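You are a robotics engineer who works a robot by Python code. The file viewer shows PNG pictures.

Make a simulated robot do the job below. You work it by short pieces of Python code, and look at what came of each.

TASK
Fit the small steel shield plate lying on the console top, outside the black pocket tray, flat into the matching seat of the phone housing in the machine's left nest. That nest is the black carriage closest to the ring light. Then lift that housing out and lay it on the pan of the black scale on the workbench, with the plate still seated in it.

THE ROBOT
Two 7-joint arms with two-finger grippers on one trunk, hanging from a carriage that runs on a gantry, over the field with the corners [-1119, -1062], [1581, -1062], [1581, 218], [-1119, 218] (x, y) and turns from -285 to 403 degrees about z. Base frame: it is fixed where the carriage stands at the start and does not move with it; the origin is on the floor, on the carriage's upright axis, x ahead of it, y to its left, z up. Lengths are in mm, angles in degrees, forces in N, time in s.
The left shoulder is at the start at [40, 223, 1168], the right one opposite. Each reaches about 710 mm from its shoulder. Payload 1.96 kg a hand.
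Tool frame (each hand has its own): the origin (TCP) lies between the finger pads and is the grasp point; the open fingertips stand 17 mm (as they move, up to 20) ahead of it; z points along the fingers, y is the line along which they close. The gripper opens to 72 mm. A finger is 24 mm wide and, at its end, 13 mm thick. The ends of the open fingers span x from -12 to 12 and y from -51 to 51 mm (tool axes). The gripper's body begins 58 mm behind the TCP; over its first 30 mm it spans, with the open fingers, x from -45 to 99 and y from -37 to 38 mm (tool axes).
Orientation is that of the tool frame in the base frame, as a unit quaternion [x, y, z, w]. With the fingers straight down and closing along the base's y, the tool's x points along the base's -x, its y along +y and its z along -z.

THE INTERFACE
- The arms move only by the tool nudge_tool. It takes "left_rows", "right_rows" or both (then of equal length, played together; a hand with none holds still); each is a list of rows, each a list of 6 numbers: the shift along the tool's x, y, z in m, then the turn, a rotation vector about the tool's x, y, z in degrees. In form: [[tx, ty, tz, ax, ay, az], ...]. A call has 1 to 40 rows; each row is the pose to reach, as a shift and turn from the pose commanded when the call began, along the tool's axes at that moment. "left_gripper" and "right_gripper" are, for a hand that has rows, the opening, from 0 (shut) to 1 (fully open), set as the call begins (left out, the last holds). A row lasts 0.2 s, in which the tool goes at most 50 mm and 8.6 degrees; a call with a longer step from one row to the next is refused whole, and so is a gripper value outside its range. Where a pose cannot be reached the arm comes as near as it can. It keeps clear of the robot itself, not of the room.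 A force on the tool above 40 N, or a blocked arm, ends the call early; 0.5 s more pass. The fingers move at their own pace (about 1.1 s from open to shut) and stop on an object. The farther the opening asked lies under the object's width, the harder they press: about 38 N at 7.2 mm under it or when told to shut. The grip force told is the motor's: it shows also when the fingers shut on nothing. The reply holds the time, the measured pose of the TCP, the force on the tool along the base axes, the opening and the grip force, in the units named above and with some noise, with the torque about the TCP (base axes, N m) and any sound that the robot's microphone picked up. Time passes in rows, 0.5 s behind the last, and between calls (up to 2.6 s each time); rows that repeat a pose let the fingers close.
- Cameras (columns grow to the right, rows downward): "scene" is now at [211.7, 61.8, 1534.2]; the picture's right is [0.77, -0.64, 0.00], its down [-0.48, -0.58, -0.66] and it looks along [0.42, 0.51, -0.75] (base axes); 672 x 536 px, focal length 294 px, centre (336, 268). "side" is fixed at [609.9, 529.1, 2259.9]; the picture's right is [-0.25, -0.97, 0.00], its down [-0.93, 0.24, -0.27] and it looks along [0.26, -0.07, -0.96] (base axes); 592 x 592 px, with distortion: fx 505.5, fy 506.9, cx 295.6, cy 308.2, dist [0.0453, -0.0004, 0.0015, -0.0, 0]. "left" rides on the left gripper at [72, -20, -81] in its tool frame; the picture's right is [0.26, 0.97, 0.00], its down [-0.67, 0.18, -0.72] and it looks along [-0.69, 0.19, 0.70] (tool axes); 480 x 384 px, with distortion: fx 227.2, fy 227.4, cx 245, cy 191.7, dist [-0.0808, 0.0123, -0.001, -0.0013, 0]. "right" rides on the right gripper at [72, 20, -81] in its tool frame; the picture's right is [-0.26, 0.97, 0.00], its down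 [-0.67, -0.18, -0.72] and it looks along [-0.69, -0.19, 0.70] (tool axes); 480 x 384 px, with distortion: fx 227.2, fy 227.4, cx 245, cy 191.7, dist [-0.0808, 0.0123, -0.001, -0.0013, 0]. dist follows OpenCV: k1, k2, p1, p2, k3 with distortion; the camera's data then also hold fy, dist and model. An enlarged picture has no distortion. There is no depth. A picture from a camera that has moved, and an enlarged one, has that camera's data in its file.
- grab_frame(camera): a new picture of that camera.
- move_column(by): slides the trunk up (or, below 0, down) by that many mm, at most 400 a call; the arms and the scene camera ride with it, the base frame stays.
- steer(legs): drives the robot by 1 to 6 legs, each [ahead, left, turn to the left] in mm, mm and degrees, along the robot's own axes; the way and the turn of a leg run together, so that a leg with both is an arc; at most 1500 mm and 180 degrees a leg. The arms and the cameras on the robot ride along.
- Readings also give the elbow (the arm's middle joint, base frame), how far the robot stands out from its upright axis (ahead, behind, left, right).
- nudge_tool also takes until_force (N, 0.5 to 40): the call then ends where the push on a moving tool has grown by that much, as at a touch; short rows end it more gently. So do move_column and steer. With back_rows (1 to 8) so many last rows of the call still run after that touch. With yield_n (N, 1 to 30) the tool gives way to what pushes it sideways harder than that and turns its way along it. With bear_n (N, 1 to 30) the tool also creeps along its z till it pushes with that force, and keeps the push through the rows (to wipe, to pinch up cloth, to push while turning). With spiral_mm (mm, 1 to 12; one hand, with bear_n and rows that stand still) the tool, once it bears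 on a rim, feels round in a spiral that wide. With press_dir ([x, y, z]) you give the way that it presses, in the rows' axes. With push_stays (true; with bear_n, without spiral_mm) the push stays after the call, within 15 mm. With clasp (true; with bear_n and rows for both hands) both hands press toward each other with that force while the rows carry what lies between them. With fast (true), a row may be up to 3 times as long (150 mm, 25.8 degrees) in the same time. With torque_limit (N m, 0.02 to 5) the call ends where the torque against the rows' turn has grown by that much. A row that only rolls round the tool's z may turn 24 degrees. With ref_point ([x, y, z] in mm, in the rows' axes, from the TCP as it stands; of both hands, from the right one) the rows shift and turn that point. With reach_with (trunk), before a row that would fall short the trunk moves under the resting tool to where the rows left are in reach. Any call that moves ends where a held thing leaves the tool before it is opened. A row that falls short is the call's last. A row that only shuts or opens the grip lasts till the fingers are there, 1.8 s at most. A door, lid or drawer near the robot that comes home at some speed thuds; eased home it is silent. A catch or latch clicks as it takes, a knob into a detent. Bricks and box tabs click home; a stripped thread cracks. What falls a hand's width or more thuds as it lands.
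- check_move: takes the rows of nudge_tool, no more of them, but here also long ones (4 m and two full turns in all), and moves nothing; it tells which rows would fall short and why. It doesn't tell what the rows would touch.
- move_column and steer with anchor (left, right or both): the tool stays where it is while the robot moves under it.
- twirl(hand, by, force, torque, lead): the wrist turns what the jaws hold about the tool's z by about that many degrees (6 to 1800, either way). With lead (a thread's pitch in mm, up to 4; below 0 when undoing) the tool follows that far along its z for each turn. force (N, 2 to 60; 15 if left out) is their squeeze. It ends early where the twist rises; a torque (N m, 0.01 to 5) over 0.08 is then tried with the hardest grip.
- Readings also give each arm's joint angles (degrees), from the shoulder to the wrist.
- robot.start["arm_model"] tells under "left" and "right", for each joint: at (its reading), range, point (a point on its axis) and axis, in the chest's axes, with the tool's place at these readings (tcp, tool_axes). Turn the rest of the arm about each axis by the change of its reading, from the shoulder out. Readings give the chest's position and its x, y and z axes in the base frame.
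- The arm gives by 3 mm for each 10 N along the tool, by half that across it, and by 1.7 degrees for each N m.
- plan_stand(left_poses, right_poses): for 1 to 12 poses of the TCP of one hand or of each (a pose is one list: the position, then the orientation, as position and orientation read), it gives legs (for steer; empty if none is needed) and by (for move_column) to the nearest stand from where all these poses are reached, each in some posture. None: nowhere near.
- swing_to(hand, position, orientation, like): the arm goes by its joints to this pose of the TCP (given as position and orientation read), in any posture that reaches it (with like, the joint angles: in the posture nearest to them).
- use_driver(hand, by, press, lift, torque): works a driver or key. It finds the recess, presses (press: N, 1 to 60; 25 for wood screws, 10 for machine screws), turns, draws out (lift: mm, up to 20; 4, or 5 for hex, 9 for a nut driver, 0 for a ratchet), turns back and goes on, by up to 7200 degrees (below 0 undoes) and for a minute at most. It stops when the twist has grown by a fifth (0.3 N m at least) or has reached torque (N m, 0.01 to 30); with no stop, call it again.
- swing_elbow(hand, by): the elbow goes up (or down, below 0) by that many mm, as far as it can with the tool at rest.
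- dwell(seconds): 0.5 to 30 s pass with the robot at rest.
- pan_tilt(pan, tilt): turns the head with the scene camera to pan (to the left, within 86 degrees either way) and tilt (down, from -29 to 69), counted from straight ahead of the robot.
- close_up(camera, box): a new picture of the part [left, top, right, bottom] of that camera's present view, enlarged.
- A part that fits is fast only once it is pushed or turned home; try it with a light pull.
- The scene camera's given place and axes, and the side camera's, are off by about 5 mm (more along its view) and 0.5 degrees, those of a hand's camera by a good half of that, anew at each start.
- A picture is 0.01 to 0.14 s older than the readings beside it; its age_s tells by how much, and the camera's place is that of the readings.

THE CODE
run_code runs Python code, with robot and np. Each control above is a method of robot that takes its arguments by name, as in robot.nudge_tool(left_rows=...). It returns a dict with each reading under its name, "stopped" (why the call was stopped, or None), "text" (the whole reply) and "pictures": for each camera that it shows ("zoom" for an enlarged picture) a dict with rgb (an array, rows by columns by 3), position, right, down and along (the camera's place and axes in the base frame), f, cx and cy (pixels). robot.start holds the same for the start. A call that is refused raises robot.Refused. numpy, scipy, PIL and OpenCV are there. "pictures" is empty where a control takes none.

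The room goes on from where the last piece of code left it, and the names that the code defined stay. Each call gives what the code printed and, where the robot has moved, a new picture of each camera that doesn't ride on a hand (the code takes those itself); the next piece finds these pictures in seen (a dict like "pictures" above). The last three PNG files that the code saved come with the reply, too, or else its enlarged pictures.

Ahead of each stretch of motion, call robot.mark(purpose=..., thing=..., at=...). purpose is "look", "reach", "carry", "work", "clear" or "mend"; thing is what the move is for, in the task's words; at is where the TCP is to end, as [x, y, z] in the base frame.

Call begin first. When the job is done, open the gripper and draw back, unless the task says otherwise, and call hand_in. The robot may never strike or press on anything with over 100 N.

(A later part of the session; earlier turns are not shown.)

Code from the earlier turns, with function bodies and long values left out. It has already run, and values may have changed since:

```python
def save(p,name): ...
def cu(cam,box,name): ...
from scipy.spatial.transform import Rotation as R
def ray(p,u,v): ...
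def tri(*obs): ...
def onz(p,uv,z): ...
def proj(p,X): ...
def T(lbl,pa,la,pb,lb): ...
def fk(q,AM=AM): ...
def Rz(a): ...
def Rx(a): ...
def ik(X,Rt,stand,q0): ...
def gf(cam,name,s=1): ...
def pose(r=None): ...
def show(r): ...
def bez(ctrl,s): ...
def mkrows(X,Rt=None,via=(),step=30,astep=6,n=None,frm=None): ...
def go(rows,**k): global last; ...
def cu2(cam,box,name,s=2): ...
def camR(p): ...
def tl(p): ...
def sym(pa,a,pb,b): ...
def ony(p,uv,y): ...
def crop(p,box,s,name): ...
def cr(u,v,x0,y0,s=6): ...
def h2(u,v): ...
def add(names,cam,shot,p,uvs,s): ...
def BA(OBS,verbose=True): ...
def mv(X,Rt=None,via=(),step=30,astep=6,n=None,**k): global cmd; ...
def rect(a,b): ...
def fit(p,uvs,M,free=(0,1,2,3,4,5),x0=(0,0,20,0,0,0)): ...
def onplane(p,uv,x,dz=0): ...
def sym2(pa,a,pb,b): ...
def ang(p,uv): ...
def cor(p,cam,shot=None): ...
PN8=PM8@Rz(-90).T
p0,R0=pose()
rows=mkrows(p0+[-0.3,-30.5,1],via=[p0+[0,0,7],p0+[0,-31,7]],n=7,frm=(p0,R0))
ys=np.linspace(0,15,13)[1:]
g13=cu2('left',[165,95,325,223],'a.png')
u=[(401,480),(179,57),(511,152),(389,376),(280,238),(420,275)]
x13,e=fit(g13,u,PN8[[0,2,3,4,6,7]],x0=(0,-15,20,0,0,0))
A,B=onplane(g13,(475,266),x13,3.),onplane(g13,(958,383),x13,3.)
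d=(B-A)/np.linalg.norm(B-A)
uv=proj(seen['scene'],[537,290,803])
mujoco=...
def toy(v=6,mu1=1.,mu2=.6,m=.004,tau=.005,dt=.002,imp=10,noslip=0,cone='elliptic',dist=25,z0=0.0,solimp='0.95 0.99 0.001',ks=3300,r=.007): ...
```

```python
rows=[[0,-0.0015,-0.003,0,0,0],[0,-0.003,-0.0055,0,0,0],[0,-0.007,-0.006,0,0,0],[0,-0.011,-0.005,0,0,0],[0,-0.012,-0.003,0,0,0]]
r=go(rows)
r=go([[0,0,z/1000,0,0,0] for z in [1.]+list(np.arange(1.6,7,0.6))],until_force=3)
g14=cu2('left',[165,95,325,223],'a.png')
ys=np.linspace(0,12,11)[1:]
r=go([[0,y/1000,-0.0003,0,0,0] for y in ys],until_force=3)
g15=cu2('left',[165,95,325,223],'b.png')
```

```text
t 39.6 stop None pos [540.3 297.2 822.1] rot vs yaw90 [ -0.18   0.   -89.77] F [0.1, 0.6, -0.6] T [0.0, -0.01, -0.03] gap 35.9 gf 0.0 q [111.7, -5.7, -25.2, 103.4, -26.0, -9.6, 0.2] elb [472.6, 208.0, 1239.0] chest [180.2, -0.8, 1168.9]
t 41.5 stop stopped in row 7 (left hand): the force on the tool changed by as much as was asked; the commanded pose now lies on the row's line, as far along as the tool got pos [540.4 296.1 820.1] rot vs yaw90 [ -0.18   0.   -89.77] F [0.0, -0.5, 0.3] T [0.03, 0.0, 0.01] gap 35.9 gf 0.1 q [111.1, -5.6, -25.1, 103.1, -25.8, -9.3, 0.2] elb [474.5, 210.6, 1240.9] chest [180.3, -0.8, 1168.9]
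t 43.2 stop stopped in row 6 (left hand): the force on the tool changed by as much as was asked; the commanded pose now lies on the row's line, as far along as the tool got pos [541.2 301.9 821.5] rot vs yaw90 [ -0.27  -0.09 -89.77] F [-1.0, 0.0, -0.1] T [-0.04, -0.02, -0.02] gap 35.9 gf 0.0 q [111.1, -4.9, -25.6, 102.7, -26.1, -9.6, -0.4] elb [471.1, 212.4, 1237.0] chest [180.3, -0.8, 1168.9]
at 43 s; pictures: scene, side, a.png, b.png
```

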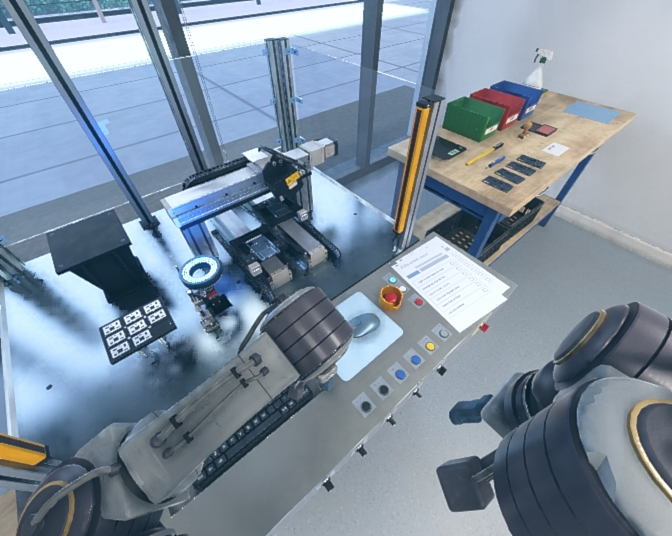

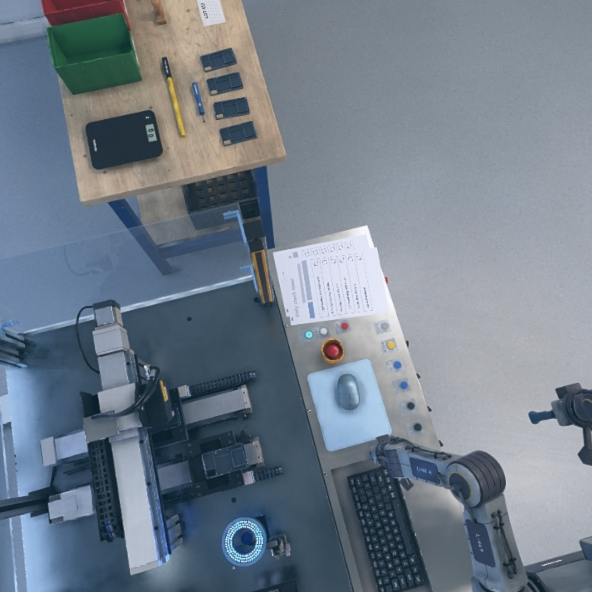

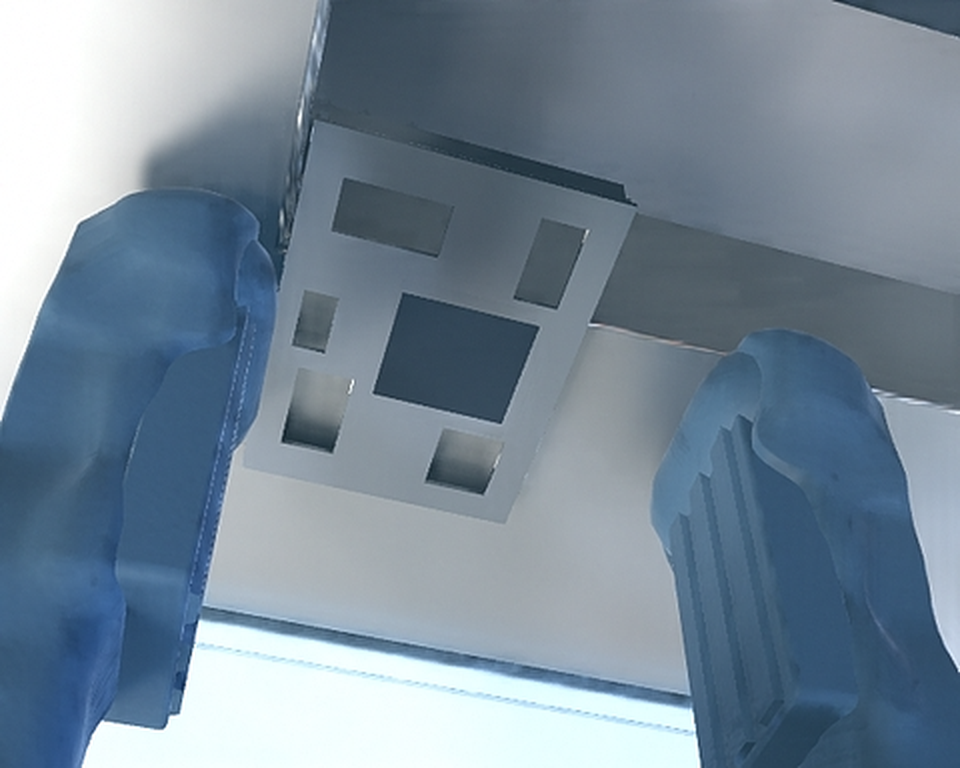

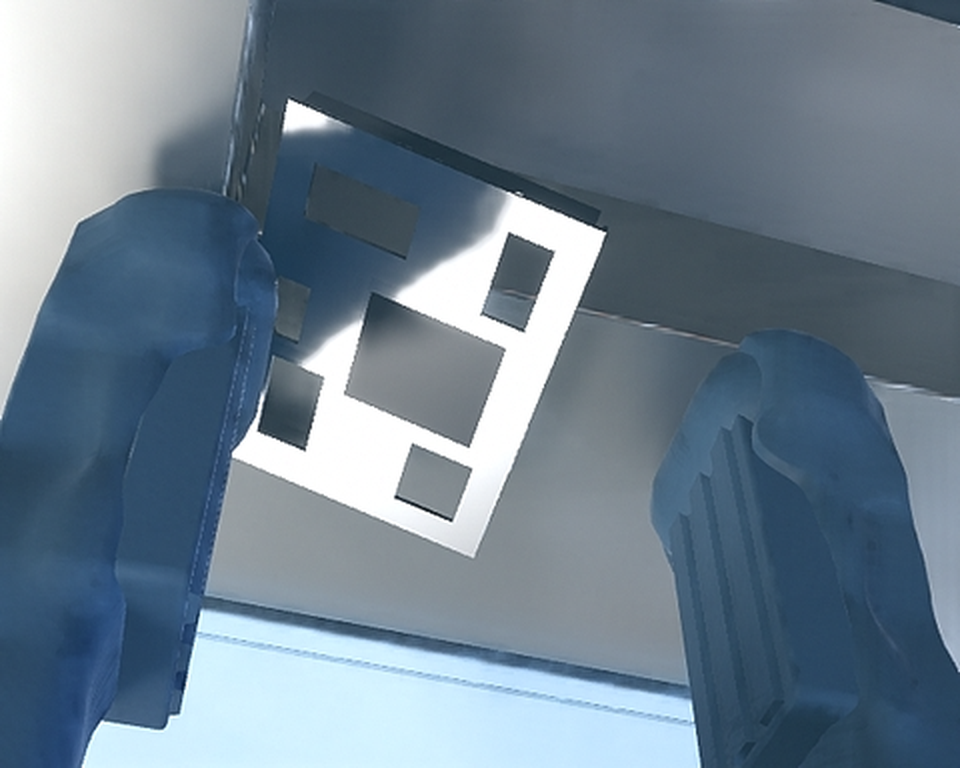

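```python
u=[(505,524),(243,466),(314,121),(637,208),(502,423),(373,392),(402,293),(540,325)]
x14,e=fit(g14,u,PN8);print(x14,e)
u=[(473,557),(289,99),(606,232),(470,447),(344,393),(372,292),(505,348)]
x15,e=fit(g15,u,PN8[[0,2,3,4,5,6,7]]);print(x15,e)
def W(x,M): return R.from_rotvec(x[3:],degrees=True).apply(M)+x[:3]
print(W(x15,PN8[:4]))
print(onz(tl(g14),(592,324),21.2),onz(tl(g14),(958,409),21.2),onz(tl(g14),(318,2),21.2),onz(tl(g14),(281,200),21.2))
for z in (21.2,22,23): print(z,onz(tl(g15),(580,309),z),onz(tl(g15),(958,398),z),onz(tl(g15),(248,2),z),onz(tl(g15),(224,185),z),onz(tl(g15),(450,648),z-2),onz(tl(g14),(450,659),19.2))
z1=cu2('left',[165,95,325,223],'a.png')
uv=proj(seen['scene'],[537,290,803]);s1=cu('scene',[uv[0]-20,uv[1]-16,uv[0]+20,uv[1]+16],'b.png')
```

```text
[-0.76 -4.76 18.53 -0.67  0.25  0.74] 0.68
[ -0.24  -7.54  16.09 -16.25  -0.34   1.07] 0.51
[[-18.47   4.6   12.39]
 [-18.01 -20.36  19.67]
 [ 17.98 -19.67  19.78]
 [ 17.53   5.29  12.51]]
[ 3.75  9.4  21.2 ] [ 3.72 45.28 21.2 ] [ 25.15 -18.86  21.2 ] [  8.57 -18.92  21.2 ]
21.2 [ 4.96  7.89 21.2 ] [ 4.88 44.62 21.2 ] [ 23.81 -23.78  21.2 ] [  8.69 -23.57  21.2 ] [-39.17   7.5   19.2 ] [-40.94   7.95  19.2 ]
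22 [ 4.45  8.1  22.  ] [ 4.37 45.13 22.  ] [ 23.46 -23.83  22.  ] [  8.21 -23.61  22.  ] [-40.05   7.71  20.  ] [-40.94   7.95  19.2 ]
23 [ 3.82  8.37 23.  ] [ 3.73 45.78 23.  ] [ 23.02 -23.89  23.  ] [  7.61 -23.67  23.  ] [-41.16   7.98  21.  ] [-40.94   7.95  19.2 ]
at 43 s; pictures: a.png, b.png
```

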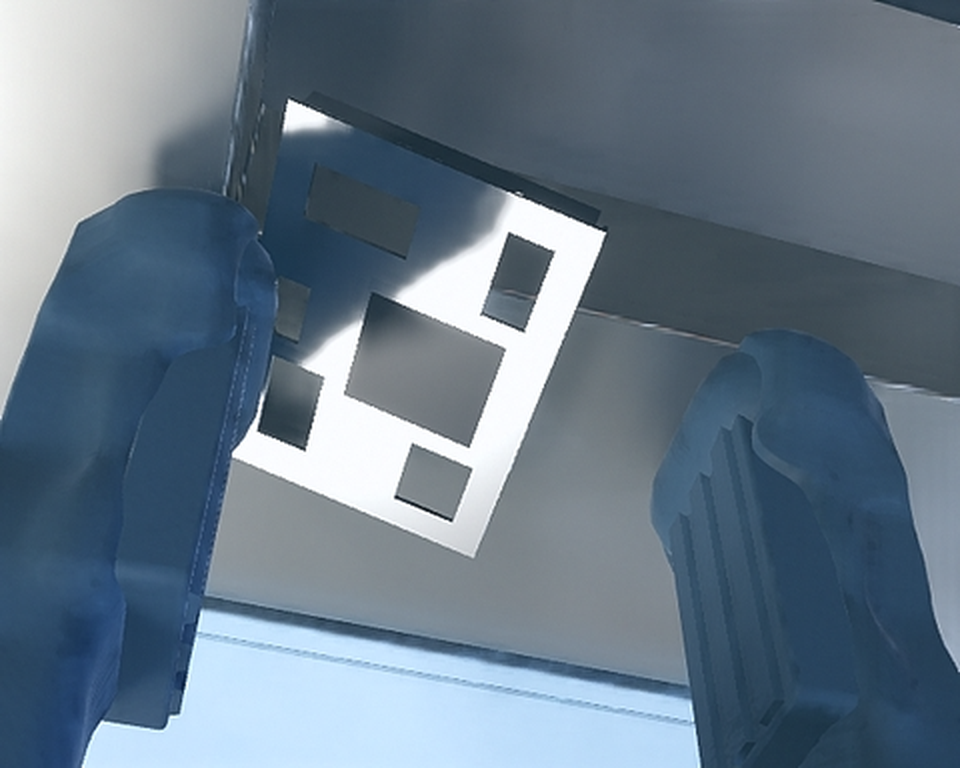

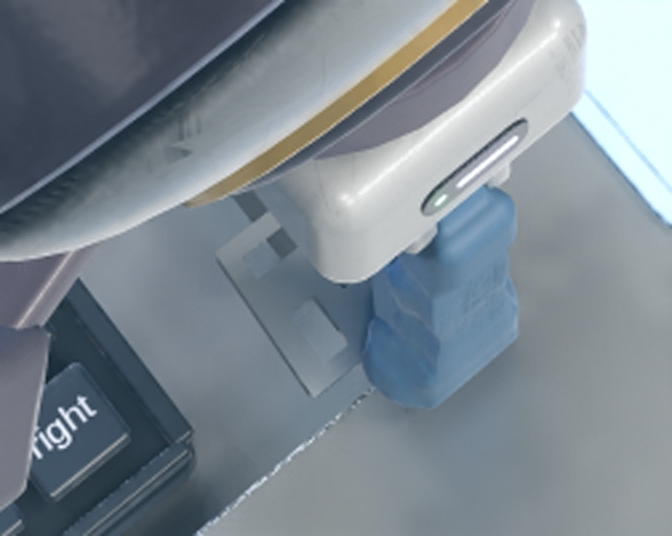

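```python
import itertools
def toy2(v=6,mu1=1.,mu2=.6,m=.004,tau=.005,dt=.002,imp=10,noslip=0,cone='elliptic',dist=25,z0=0.1,solimp='0.95 0.99 0.001',ks=3300,r=.007,margin=0,arm=0,bz=150,fl=0,damp=0,mesh=False,rise=0):
    th=np.linspace(0,2*np.pi,17)[:-1]
    vs=' '.join(f'{x} {r*np.sin(t)} {r*np.cos(t)}' for x in (-.006,.006) for t in th)
    g='type="mesh" mesh="f"' if mesh else f'type="capsule" fromto="-.005 0 0 .005 0 0" size="{r}"'
    xml=f'''<mujoco><option timestep="{dt}" cone="{cone}" impratio="{imp}" noslip_iterations="{noslip}" integrator="implicitfast"/>
    <default><geom solref="{tau} 1" solimp="{solimp}" margin="{margin}"/></default><asset><mesh name="f" vertex="{vs}"/></asset><worldbody>
    <geom type="box" size=".2 .2 .02" pos="0 0 -.02" friction="{mu2}"/>
    <body pos="0 0 .0015"><joint type="free" armature="{arm}" damping="{damp}"/><geom type="box" size=".018 .013 .0015" mass="{m}" friction="{mu2}"/></body>
    <body pos="0 {-.013-r-.001} {r+z0/1000}" gravcomp="1"><joint name="y" type="slide" axis="0 1 0" damping="150"/><joint name="z" type="slide" axis="0 0 1" damping="{bz}" frictionloss="{fl}"/>
    <geom {g} mass="3" friction="{mu1}" priority="1"/></body></worldbody>
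    <actuator><position joint="y" kp="6000"/><position joint="z" kp="{ks}"/></actuator></mujoco>'''
    M=mujoco.MjModel.from_xml_string(xml);d=mujoco.MjData(M);mt=0
    for i in range(int((dist/v+.5)/dt)):
        d.ctrl[0]=min(dist,max(0,v*(d.time-.1)))/1000;mujoco.mj_step(M,d);mt=max(mt,abs(d.qpos[4]))
    return (round(float(d.qpos[1])*1000,1),round(float(d.qpos[8])*1000+z0,1),round(float(mt)*115))
for si,m,ns,mesh in itertools.product(('0.95 0.99 0.001','0.99 0.999 0.001','0.999 0.9999 0.001'),(.004,.02),(0,4),(False,True)):
    print(si,m,ns,mesh,[toy2(v,1.2,.6,m=m,solimp=si,noslip=ns,mesh=mesh,tau=.004) for v in (2,6,20,60,150)])
```

```text
0.95 0.99 0.001 0.004 0 False [(22.6, 0.1, 0), (22.6, 0.1, 0), (22.5, 0.2, 0), (22.3, 0.3, 1), (23.0, 0.1, 3)]
0.95 0.99 0.001 0.004 0 True [(22.5, 0.1, 0), (22.4, 0.1, 0), (22.4, 0.2, 0), (22.4, 0.2, 1), (22.7, 0.1, 1)]
0.95 0.99 0.001 0.004 4 False [(22.6, 0.1, 0), (22.6, 0.2, 0), (22.4, 0.3, 0), (22.1, 0.5, 1), (23.1, 0.1, 3)]
0.95 0.99 0.001 0.004 4 True [(22.5, 0.1, 0), (22.4, 0.2, 0), (22.3, 0.3, 0), (22.5, 0.1, 1), (22.8, 0.1, 3)]
0.95 0.99 0.001 0.02 0 False [(22.5, 0.2, 0), (22.2, 0.4, 0), (21.5, 1.0, 0), (22.3, 0.5, 1), (23.3, 0.1, 1)]
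0.95 0.99 0.001 0.02 0 True [(22.4, 0.2, 0), (22.3, 0.3, 0), (21.9, 0.7, 0), (22.2, 0.4, 1), (23.1, 0.1, 2)]
0.95 0.99 0.001 0.02 4 False [(22.5, 0.2, 0), (22.2, 0.5, 0), (21.3, 1.1, 0), (22.0, 0.8, 1), (23.4, 0.1, 1)]
0.95 0.99 0.001 0.02 4 True [(22.4, 0.2, 0), (22.1, 0.5, 0), (21.8, 0.9, 0), (21.8, 0.9, 1), (22.9, 0.1, 1)]
0.99 0.999 0.001 0.004 0 False [(22.5, 0.2, 0), (22.2, 0.5, 0), (21.6, 1.0, 1), (22.6, 0.1, 2), (23.4, 0.1, 7)]
0.99 0.999 0.001 0.004 0 True [(22.4, 0.2, 0), (22.1, 0.5, 0), (22.0, 0.6, 1), (22.4, 0.3, 2), (23.2, 0.1, 4)]
0.99 0.999 0.001 0.004 4 False [(22.5, 0.3, 0), (22.2, 0.5, 0), (21.4, 1.1, 1), (22.3, 0.5, 2), (22.5, 0.2, 4)]
0.99 0.999 0.001 0.004 4 True [(22.4, 0.2, 0), (22.1, 0.5, 0), (22.0, 0.7, 1), (22.0, 0.7, 2), (23.0, 0.1, 4)]
0.99 0.999 0.001 0.02 0 False [(21.7, 0.9, 0), (19.8, 2.1, 0), (19.0, 2.4, 1), (21.1, 1.5, 2), (22.4, 0.4, 9)]
0.99 0.999 0.001 0.02 0 True [(22.0, 0.6, 0), (19.0, 2.4, 0), (17.7, 2.7, 1), (16.2, 2.9, 2), (23.0, 0.1, 2)]
0.99 0.999 0.001 0.02 4 False [(21.7, 0.9, 0), (19.3, 2.3, 0), (20.3, 1.9, 1), (20.8, 1.7, 1), (22.4, 0.4, 9)]
0.99 0.999 0.001 0.02 4 True [(21.8, 0.8, 0), (19.5, 2.1, 0), (18.5, 2.5, 1), (19.7, 2.1, 1), (23.0, 0.1, 2)]
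0.999 0.9999 0.001 0.004 0 False [(20.2, 1.9, 0), (16.5, 3.0, 0), (18.0, 2.8, 1), (18.4, 2.7, 2), (20.9, 1.8, 9)]
0.999 0.9999 0.001 0.004 0 True [(21.7, 0.9, 0), (16.2, 3.0, 0), (15.7, 3.0, 1), (19.1, 2.5, 3), (23.0, 0.1, 8)]
0.999 0.9999 0.001 0.004 4 False [(20.2, 1.9, 0), (18.8, 2.5, 0), (19.3, 2.3, 1), (19.3, 2.5, 3), (23.9, 0.1, 6)]
0.999 0.9999 0.001 0.004 4 True [(20.2, 1.8, 0), (16.7, 2.9, 0), (16.2, 3.0, 1), (19.1, 2.5, 3), (23.0, 0.1, 8)]
0.999 0.9999 0.001 0.02 0 False [(12.0, 3.0, 0), (11.9, 3.0, 0), (12.0, 3.0, 0), (13.9, 3.0, 2), (15.3, 3.0, 4)]
0.999 0.9999 0.001 0.02 0 True [(21.9, 0.7, 0), (12.0, 3.0, 0), (11.4, 3.0, 0), (12.1, 3.0, 2), (17.0, 3.0, 9)]
0.999 0.9999 0.001 0.02 4 False [(10.7, 3.0, 1), (12.1, 3.0, 0), (12.1, 3.0, 0), (13.4, 3.0, 2), (15.5, 3.0, 4)]
0.999 0.9999 0.001 0.02 4 True [(11.7, 3.0, 0), (12.7, 3.0, 1), (11.5, 3.0, 0), (12.1, 3.0, 2), (17.0, 3.0, 9)]
at 43 s; pictures: none, as the robot has not moved
```

```python
import time
rng=np.random.default_rng(0);t0=time.time();res=[];n=0
while time.time()-t0<25:
    k=dict(mu1=float(rng.choice([.6,.8,1,1.5,2])),mu2=float(rng.choice([.4,.6,.8,1])),m=float(rng.choice([.003,.006,.02])),tau=float(rng.choice([.002,.004,.008])),imp=int(rng.choice([1,10,30])),noslip=int(rng.choice([0,3])),cone=str(rng.choice(['elliptic','pyramidal'])),solimp=str(rng.choice(['0.95 0.99 0.001','0.99 0.999 0.001','0.999 0.9999 0.001'])),margin=float(rng.choice([0,0,.0003])),mesh=bool(rng.integers(2)),fl=float(rng.choice([0,1])),arm=float(rng.choice([0,1e-5,1e-4])))
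    k['dt']=min(.002,k['tau']/2);n+=1
    a=toy2(6,dist=13,**k)
    if a[0]<6 and a[1]>2.5: res.append((k,a,[toy2(v,dist=18,**k) for v in (2,20,40,80,150)]))
print(n,len(res))
for k,a,b in res[:30]: print(list(k.values()),a,b)
print(np.mean([[x[0] for x in b] for k,a,b in res],0))
```

```text
528 22
[1.0, 0.8, 0.02, 0.008, 10, 3, 'pyramidal', '0.999 0.9999 0.001', 0.0, True, 1.0, 0.0, 0.002] (4.0, 3.0, 0) [(4.5, 3.0, 1), (5.7, 3.0, 1), (6.0, 3.0, 1), (8.4, 3.0, 2), (11.1, 2.7, 2)]
[0.8, 0.8, 0.02, 0.004, 10, 3, 'pyramidal', '0.999 0.9999 0.001', 0.0, True, 1.0, 1e-05, 0.002] (4.3, 3.0, 0) [(5.0, 3.0, 0), (4.1, 3.0, 0), (5.2, 3.0, 1), (5.8, 3.0, 1), (14.8, 1.0, 16)]
[1.5, 1.0, 0.02, 0.002, 10, 0, 'elliptic', '0.999 0.9999 0.001', 0.0, True, 1.0, 0.0, 0.001] (3.9, 3.0, 0) [(5.0, 3.0, 0), (4.5, 3.0, 0), (5.5, 3.0, 0), (6.6, 3.0, 0), (13.2, 2.1, 8)]
[1.5, 0.8, 0.006, 0.008, 30, 0, 'pyramidal', '0.999 0.9999 0.001', 0.0, False, 1.0, 0.0, 0.002] (5.1, 2.9, 0) [(6.5, 3.0, 1), (9.0, 3.0, 0), (10.3, 2.9, 1), (10.8, 2.8, 2), (16.1, 0.3, 5)]
[0.6, 0.8, 0.003, 0.002, 10, 0, 'pyramidal', '0.999 0.9999 0.001', 0.0, False, 1.0, 0.0, 0.001] (3.3, 3.0, 0) [(3.5, 3.0, 0), (3.8, 3.0, 1), (3.9, 3.0, 0), (5.4, 3.0, 0), (16.1, 0.6, 20)]
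[1.0, 1.0, 0.02, 0.008, 30, 3, 'elliptic', '0.999 0.9999 0.001', 0.0, True, 0.0, 0.0, 0.002] (3.4, 3.0, 0) [(3.1, 3.0, 0), (4.2, 3.0, 1), (4.6, 3.0, 1), (6.6, 3.0, 2), (13.1, 2.0, 3)]
[0.6, 1.0, 0.02, 0.004, 10, 0, 'pyramidal', '0.999 0.9999 0.001', 0.0003, True, 0.0, 0.0, 0.002] (3.7, 4.2, 0) [(3.0, 4.2, 0), (4.5, 4.2, 1), (3.7, 4.2, 0), (4.7, 4.2, 1), (7.1, 4.2, 7)]
[0.8, 1.0, 0.02, 0.008, 10, 3, 'elliptic', '0.999 0.9999 0.001', 0.0003, True, 1.0, 0.0, 0.002] (5.0, 3.8, 0) [(4.0, 4.2, 0), (6.0, 4.2, 1), (11.0, 3.7, 2), (8.7, 4.1, 1), (10.1, 3.9, 3)]
[0.8, 1.0, 0.02, 0.002, 30, 0, 'pyramidal', '0.99 0.999 0.001', 0.0, False, 1.0, 0.0001, 0.001] (5.9, 2.7, 0) [(11.1, 2.6, 0), (9.0, 3.0, 0), (10.1, 2.9, 1), (12.6, 2.2, 2), (13.4, 2.3, 9)]
[0.6, 1.0, 0.006, 0.004, 10, 3, 'elliptic', '0.999 0.9999 0.001', 0.0, False, 0.0, 0.0, 0.002] (4.2, 3.0, 0) [(6.3, 3.0, 0), (4.8, 3.0, 1), (7.0, 3.0, 3), (11.6, 2.7, 5), (16.7, 0.1, 25)]
[0.6, 0.8, 0.006, 0.004, 10, 3, 'elliptic', '0.999 0.9999 0.001', 0.0, True, 1.0, 0.0, 0.002] (5.2, 2.7, 0) [(5.3, 3.0, 0), (6.0, 3.0, 1), (6.0, 3.0, 1), (6.6, 3.0, 2), (14.0, 1.5, 17)]
[0.6, 1.0, 0.006, 0.004, 1, 3, 'elliptic', '0.999 0.9999 0.001', 0.0, False, 0.0, 0.0, 0.002] (5.5, 2.9, 1) [(9.0, 3.0, 0), (5.7, 3.0, 1), (4.5, 3.0, 1), (11.1, 2.8, 3), (15.1, 0.6, 6)]
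[0.8, 0.8, 0.006, 0.002, 30, 3, 'pyramidal', '0.999 0.9999 0.001', 0.0, False, 1.0, 1e-05, 0.001] (5.7, 2.9, 0) [(10.0, 3.0, 0), (9.2, 3.0, 1), (9.6, 3.0, 2), (6.3, 3.0, 3), (13.2, 2.0, 20)]
[0.8, 0.8, 0.02, 0.004, 1, 0, 'pyramidal', '0.999 0.9999 0.001', 0.0, True, 1.0, 1e-05, 0.002] (5.4, 2.8, 0) [(8.1, 3.0, 0), (5.9, 3.0, 1), (7.0, 3.0, 1), (10.5, 2.8, 3), (14.6, 1.2, 7)]
[0.6, 0.8, 0.02, 0.002, 10, 0, 'pyramidal', '0.99 0.999 0.001', 0.0, True, 1.0, 0.0, 0.001] (3.3, 3.0, 0) [(4.1, 3.0, 0), (3.6, 3.0, 0), (4.6, 3.0, 0), (6.2, 3.0, 1), (8.9, 3.0, 2)]
[0.6, 1.0, 0.006, 0.002, 30, 3, 'pyramidal', '0.999 0.9999 0.001', 0.0, False, 1.0, 1e-05, 0.001] (3.3, 3.0, 0) [(6.0, 3.0, 0), (8.8, 3.0, 1), (11.3, 2.7, 2), (11.5, 2.7, 7), (7.8, 3.0, 1)]
[1.0, 0.8, 0.02, 0.002, 30, 0, 'pyramidal', '0.999 0.9999 0.001', 0.0, False, 0.0, 0.0001, 0.001] (5.7, 2.8, 0) [(11.2, 2.7, 0), (8.9, 3.0, 0), (7.4, 3.0, 1), (13.6, 1.9, 2), (11.8, 2.7, 4)]
[0.6, 0.8, 0.02, 0.004, 10, 0, 'pyramidal', '0.999 0.9999 0.001', 0.0, True, 0.0, 1e-05, 0.002] (3.7, 3.0, 0) [(3.0, 3.0, 0), (4.3, 3.0, 0), (6.3, 3.0, 1), (5.2, 3.0, 0), (8.4, 3.0, 1)]
[0.6, 0.6, 0.003, 0.004, 30, 3, 'pyramidal', '0.999 0.9999 0.001', 0.0, True, 1.0, 0.0001, 0.002] (5.4, 2.8, 0) [(12.1, 2.4, 0), (6.3, 3.0, 0), (9.9, 2.9, 1), (8.5, 3.0, 0), (11.7, 2.7, 6)]
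[1.0, 1.0, 0.02, 0.004, 30, 3, 'pyramidal', '0.999 0.9999 0.001', 0.0, True, 1.0, 0.0001, 0.002] (4.6, 2.8, 0) [(3.8, 3.0, 0), (4.4, 3.0, 0), (4.2, 3.0, 1), (6.0, 3.0, 2), (7.9, 3.0, 0)]
[2.0, 0.8, 0.02, 0.002, 30, 3, 'pyramidal', '0.999 0.9999 0.001', 0.0, False, 1.0, 0.0001, 0.001] (5.2, 2.9, 0) [(8.5, 3.0, 0), (7.9, 3.0, 0), (12.5, 2.3, 1), (12.9, 2.2, 2), (11.2, 2.9, 0)]
[0.6, 0.6, 0.006, 0.004, 10, 0, 'pyramidal', '0.999 0.9999 0.001', 0.0, True, 1.0, 0.0, 0.002] (4.6, 3.0, 0) [(3.4, 3.0, 0), (5.4, 3.0, 0), (5.5, 3.0, 1), (7.9, 3.0, 1), (10.4, 2.9, 5)]
[ 6.2   6.    7.1   8.52 12.12]
at 43 s; pictures: none, as the robot has not moved
```

```python
p0,R0=pose()
r=go(mkrows(p0+[0.6,19,0],n=6,frm=(p0,R0)),bear_n=2)
g16=cu2('left',[135,85,295,213],'a.png')
```

```text
t 44.9 stop None pos [541.9 320.7 821.9] rot vs yaw90 [ -0.36  -0.36 -89.88] F [-0.4, -1.8, 3.8] T [-0.12, 0.0, 0.01] gap 36.5 gf 0.5 q [110.7, -2.1, -27.6, 101.3, -27.3, -10.7, -2.9] elb [474.1, 223.6, 1237.1] chest [180.5, -0.8, 1168.9]
at 45 s; pictures: scene, side, a.png
```

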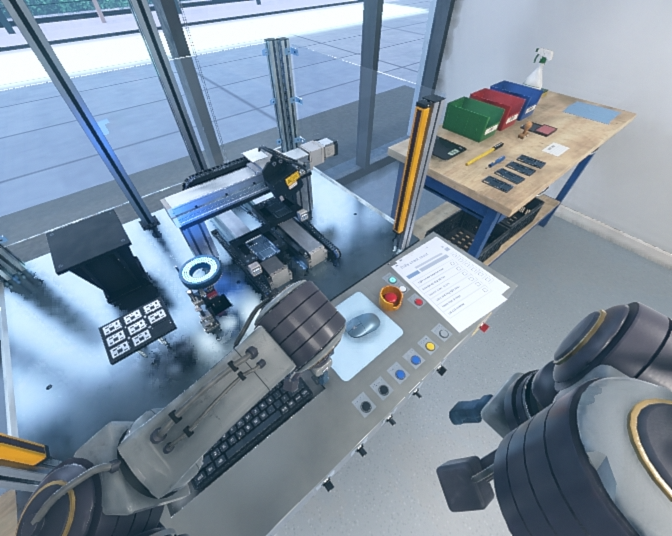

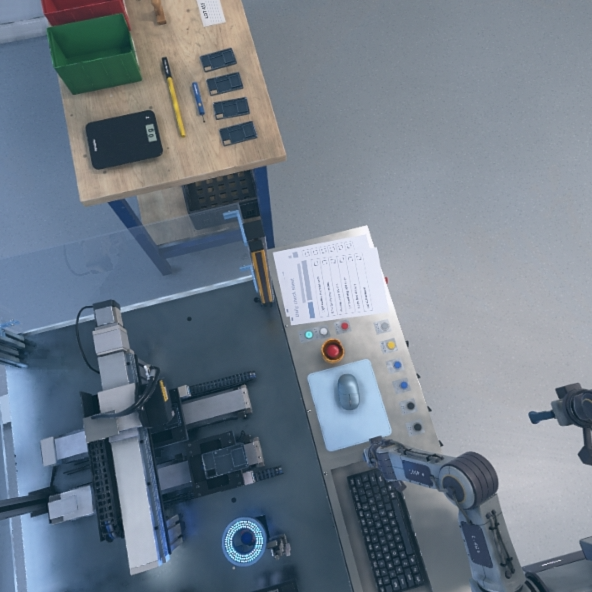

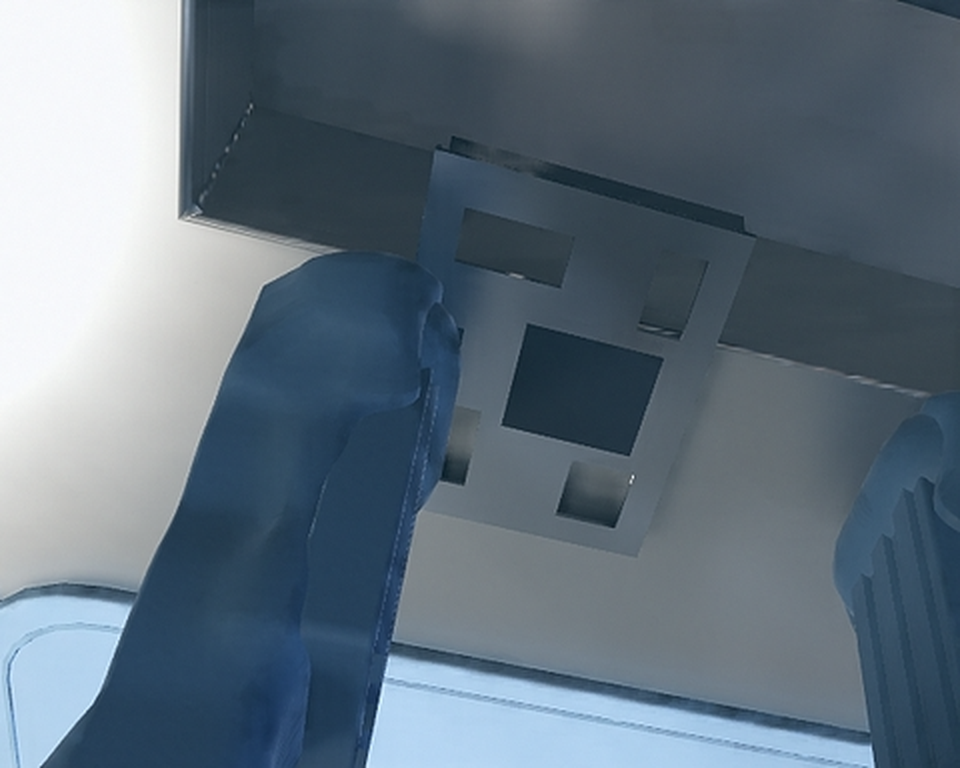

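```python
u=[(637,557),(435,150),(756,237),(630,455),(501,424),(527,323),(664,359)]
x16,e=fit(g16,u,PN8[[0,2,3,4,5,6,7]]);print(x16,e)
A,B=onplane(g16,(180,218),x16,3.),onplane(g16,(925,396),x16,3.);print(A,B,W(x16,np.array([A,B])))
d=(B-A)/np.linalg.norm(B-A);print('edge dist',A[0]*d[1]-A[1]*d[0],'ang',np.degrees(np.arcsin(d[0])))
# finger outline in tool x-z, from the left finger's inner side
for uv in [(427,275),(441,298),(455,318),(461,360),(457,400),(450,450),(441,480),(430,497)]: print(uv,ony(tl(g16),uv,-18.2).round(1),ang(g16,uv))
```

```text
[ -0.48 -10.06  20.76  -0.39   0.01   1.03] 0.6
[  4.72 -32.29   3.  ] [ 5.94 33.59  3.  ] [[  4.82 -42.24  23.98]
 [  4.85  23.65  23.53]]
edge dist 5.318551815796159 ang 1.058411350525863
(427, 275) [ 63.9 -18.2 -71.4] (31.75, -21.8)
(441, 298) [ 61.9 -18.2 -68.3] (32.52, -20.4)
(455, 318) [ 53.9 -18.2 -56.3] (33.18, -19.0)
(461, 360) [ 141.5  -18.2 -183.5] (34.81, -17.8)
(457, 400) [  96.1  -18.2 -115.7] (36.47, -17.5)
(450, 450) [  88.2  -18.2 -103. ] (38.58, -17.3)
(441, 480) [ 103.1  -18.2 -119.6] (39.9, -17.6)
(430, 497) [  1.8 -18.2  -0.5] (40.7, -18.3)
at 45 s; pictures: none, as the robot has not moved
```

```python
robot.mark(purpose='reach',thing='steel shield plate',at=[524,311,814])
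rows=[[0,-0.0005,-0.0025,0,0,0],[0.001,-0.002,-0.004,0,0,0],[0.006,-0.005,-0.004,0,0,.3],[0.012,-0.008,-0.0035,0,0,.6],[0.017,-0.0098,-0.002,0,0,.9],[0.0182,-0.0102,-0.001,0,0,1.0]]
r=go(rows)
g17=cu2('left',[150,110,310,238],'a.png')
```

```text
t 46.4 stop None pos [523.6 309.2 822.9] rot vs yaw90 [ -0.18  -0.18 -90.8 ] F [0.1, 0.1, 0.7] T [0.04, 0.05, 0.04] gap 36.2 gf 0.2 q [111.8, -4.2, -27.0, 106.8, -26.9, -6.8, -4.2] elb [471.1, 215.9, 1242.8] chest [180.2, -0.8, 1168.9]
at 46 s; pictures: scene, side, a.png
```

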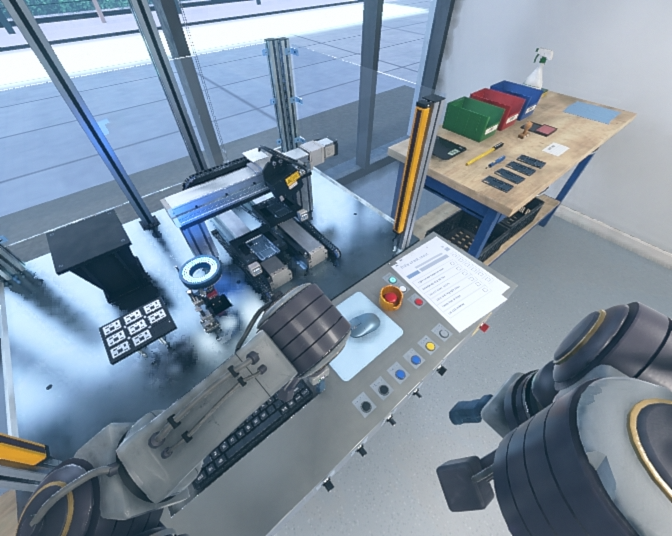

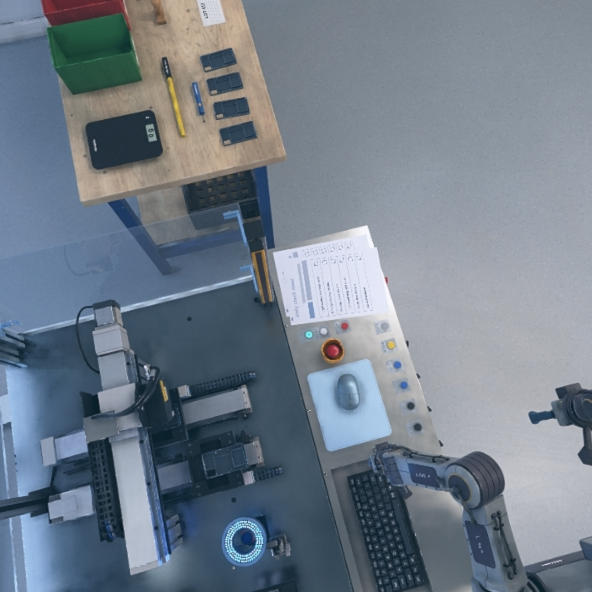

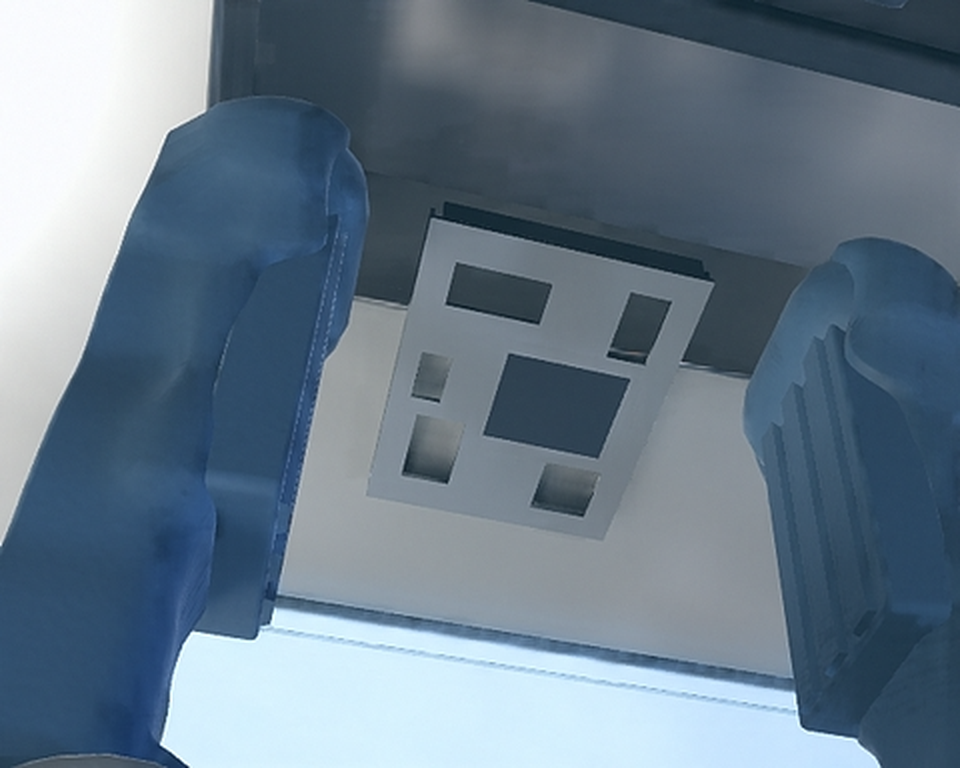

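```python
u=[(602,540),(366,494),(431,218),(714,283),(598,457),(483,433),(509,353),(631,379)]
x17,e=fit(g17,u,PN8,x0=(-18,0,20,0,0,0));print(x17,e)
print(W(x17,np.array([onplane(g17,uv,x17,3.) for uv in [(357,299),(750,377),(213,5),(207,100)]])))
```

```text
[-18.48   0.65  21.07  -0.49   0.25   0.12] 0.48
[[-13.41 -17.16  24.2 ]
 [-12.52  21.93  23.86]
 [ 12.44 -32.5   24.22]
 [  3.89 -32.35  24.25]]
at 46 s; pictures: none, as the robot has not moved
```

```python
r=go([[0.0002,0.0003,z/1000,0,0,0] for z in (1,2.5,4,5.5,6.7,7.7,8.5)],left_gripper=31/72,until_force=3)
g18=cu2('left',[170,125,310,237],'a.png')
```

```text
t 48.5 stop stopped in row 7 (left hand): the force on the tool changed by as much as was asked; the commanded pose now lies on the row's line, as far along as the tool got pos [521.6 310.2 815.6] rot vs yaw90 [ -0.    -0.18 -90.8 ] F [-1.4, -0.3, 0.2] T [-0.02, 0.0, 0.01] gap 31.0 gf 0.1 q [110.5, -3.8, -26.7, 106.1, -26.6, -6.1, -4.2] elb [472.2, 220.0, 1234.4] chest [180.2, -0.8, 1168.9]
at 48 s; pictures: scene, side, a.png
```

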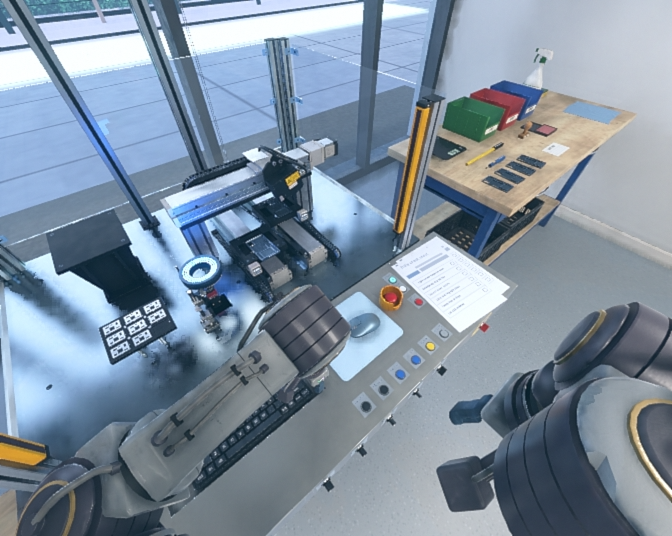

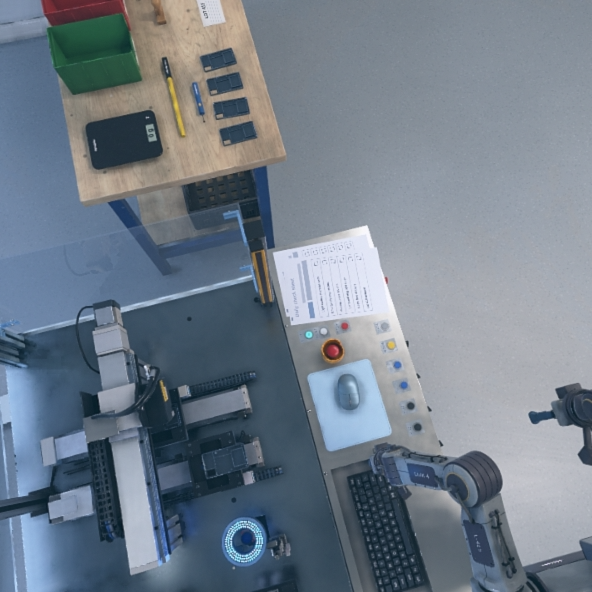

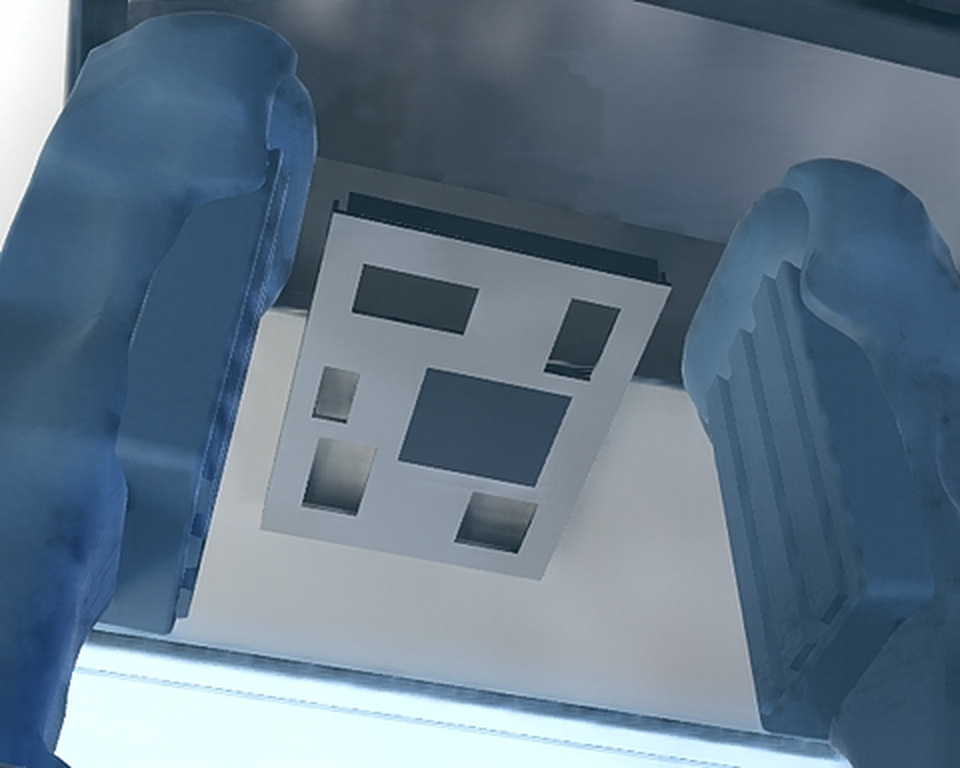

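```python
u=[(540,580),(260,528),(334,212),(671,286),(536,487),(398,458),(427,368),(573,397)]
x18,e=fit(g18,u,PN8,x0=(-18,0,20,0,0,0));print(x18,e)
print(W(x18,np.array([onplane(g18,uv,x18,3.) for uv in [(275,309),(680,386),(68,5),(65,100)]])))
print(W(x18,np.array([onplane(g18,uv,x18,10.) for uv in [(640,1),(958,77)]])))
```

```text
[-19.89   0.01  13.99  -0.54  -0.09   0.07] 0.86
[[-14.82 -15.58  17.15]
 [-14.    18.24  16.83]
 [  7.93 -33.16  17.35]
 [  0.32 -32.91  17.33]]
[[14.88  5.45 23.99]
 [15.32 30.28 23.76]]
at 48 s; pictures: none, as the robot has not moved
```

```python
r=go([[0,0,0,0,0,0]],left_gripper=21.5/72)
g19=cu2('left',[170,125,310,237],'a.png')
```

```text
t 49.1 stop None pos [522.6 309.9 815.1] rot vs yaw90 [ -0.09  -0.09 -90.8 ] F [-0.3, 0.1, 0.4] T [0.0, -0.02, 0.02] gap 25.9 gf 15.3 q [110.6, -3.9, -26.7, 106.0, -26.6, -6.2, -4.0] elb [473.0, 219.1, 1235.4] chest [180.1, -0.8, 1169.0]
at 49 s; pictures: scene, side, a.png
```

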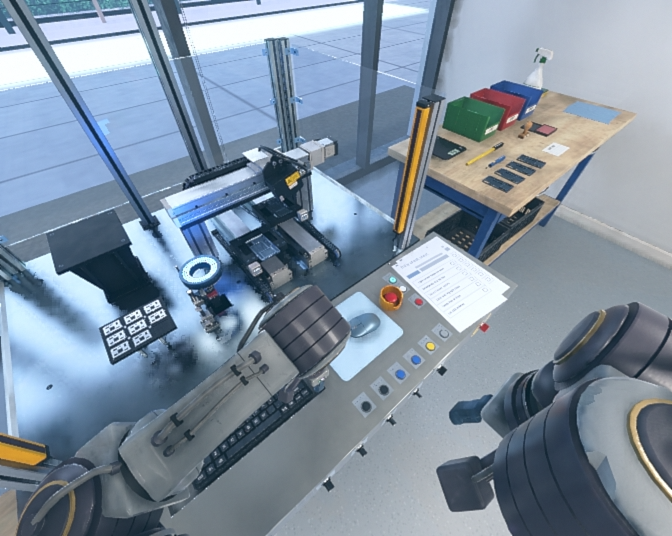

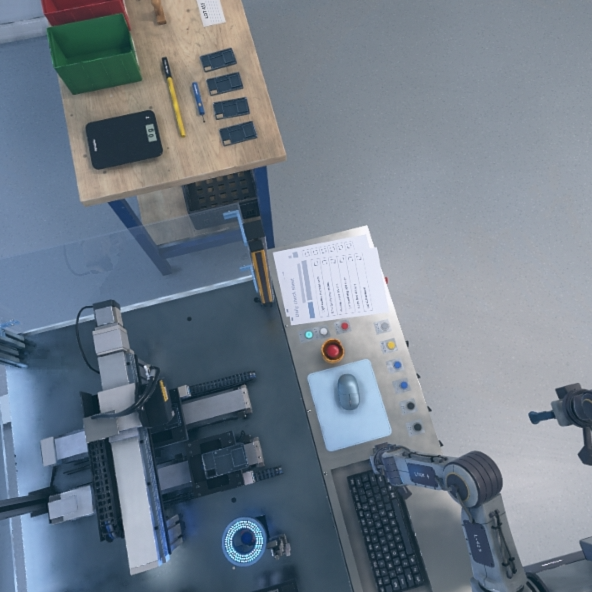

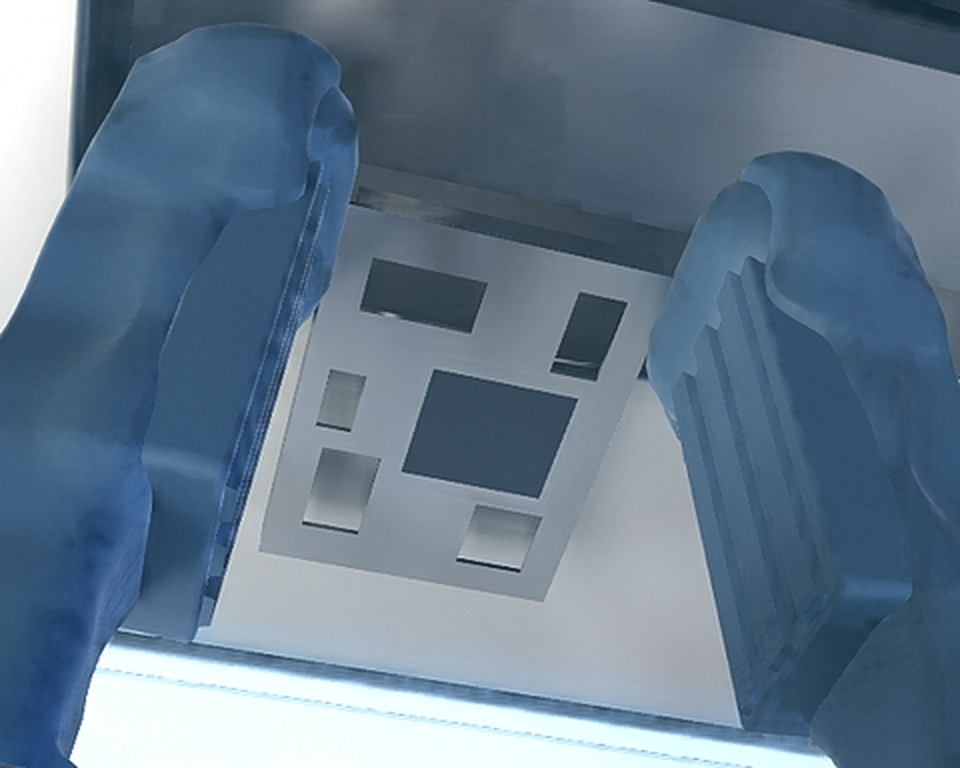

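```python
HO=np.array([[14,-10,0],[14,-1,0],[15,6.2,0],[15,10.2,0]])
PG=np.r_[PN8[[0,1,4,5,6,7]],HO]
# hole corners calibrated in the picture before the grip
HO=np.array([onplane(g18,uv,x18) for uv in [(364,263),(479,289),(573,299),(620,308)]]);print(HO)
PG=np.r_[PN8[[0,1,4,5,6,7]],HO]
u19=[(543,602),(259,549),(539,498),(401,469),(434,369),(578,399),(374,258),(488,283),(581,292),(628,302)]
x19,e=fit(g19,u19,PG,x0=(-18,0,14,0,0,0));print(x19,e)
robot.mark(purpose='carry',thing='steel shield plate',at=[610,677,927])
p0,R0=pose()
r=go(mkrows(p0+[12,4,25],via=[p0+[-1,0,18]],n=5,frm=(p0,R0)))
g20=cu2('left',[170,125,310,237],'a.png')
```

```text
[[13.95 -9.95  0.  ]
 [13.86 -1.03  0.  ]
 [14.85  6.13  0.  ]
 [14.98  9.86  0.  ]]
[-19.6    0.42  13.13   0.11  -6.22   1.  ] 0.63
t 51.1 stop stopped in row 5 (left hand): the held thing left the tool; the commanded pose is now the measured one pos [533.8 313.  839.3] rot vs yaw90 [ -0.    -0.18 -91.15] F [-0.3, 0.2, 0.0] T [0.01, -0.01, -0.01] gap 21.5 gf 0.0 q [114.7, -4.1, -27.9, 106.0, -27.5, -10.5, -4.6] elb [465.0, 216.8, 1255.9] chest [180.3, -0.8, 1168.9]
at 51 s; pictures: scene, side, a.png
```

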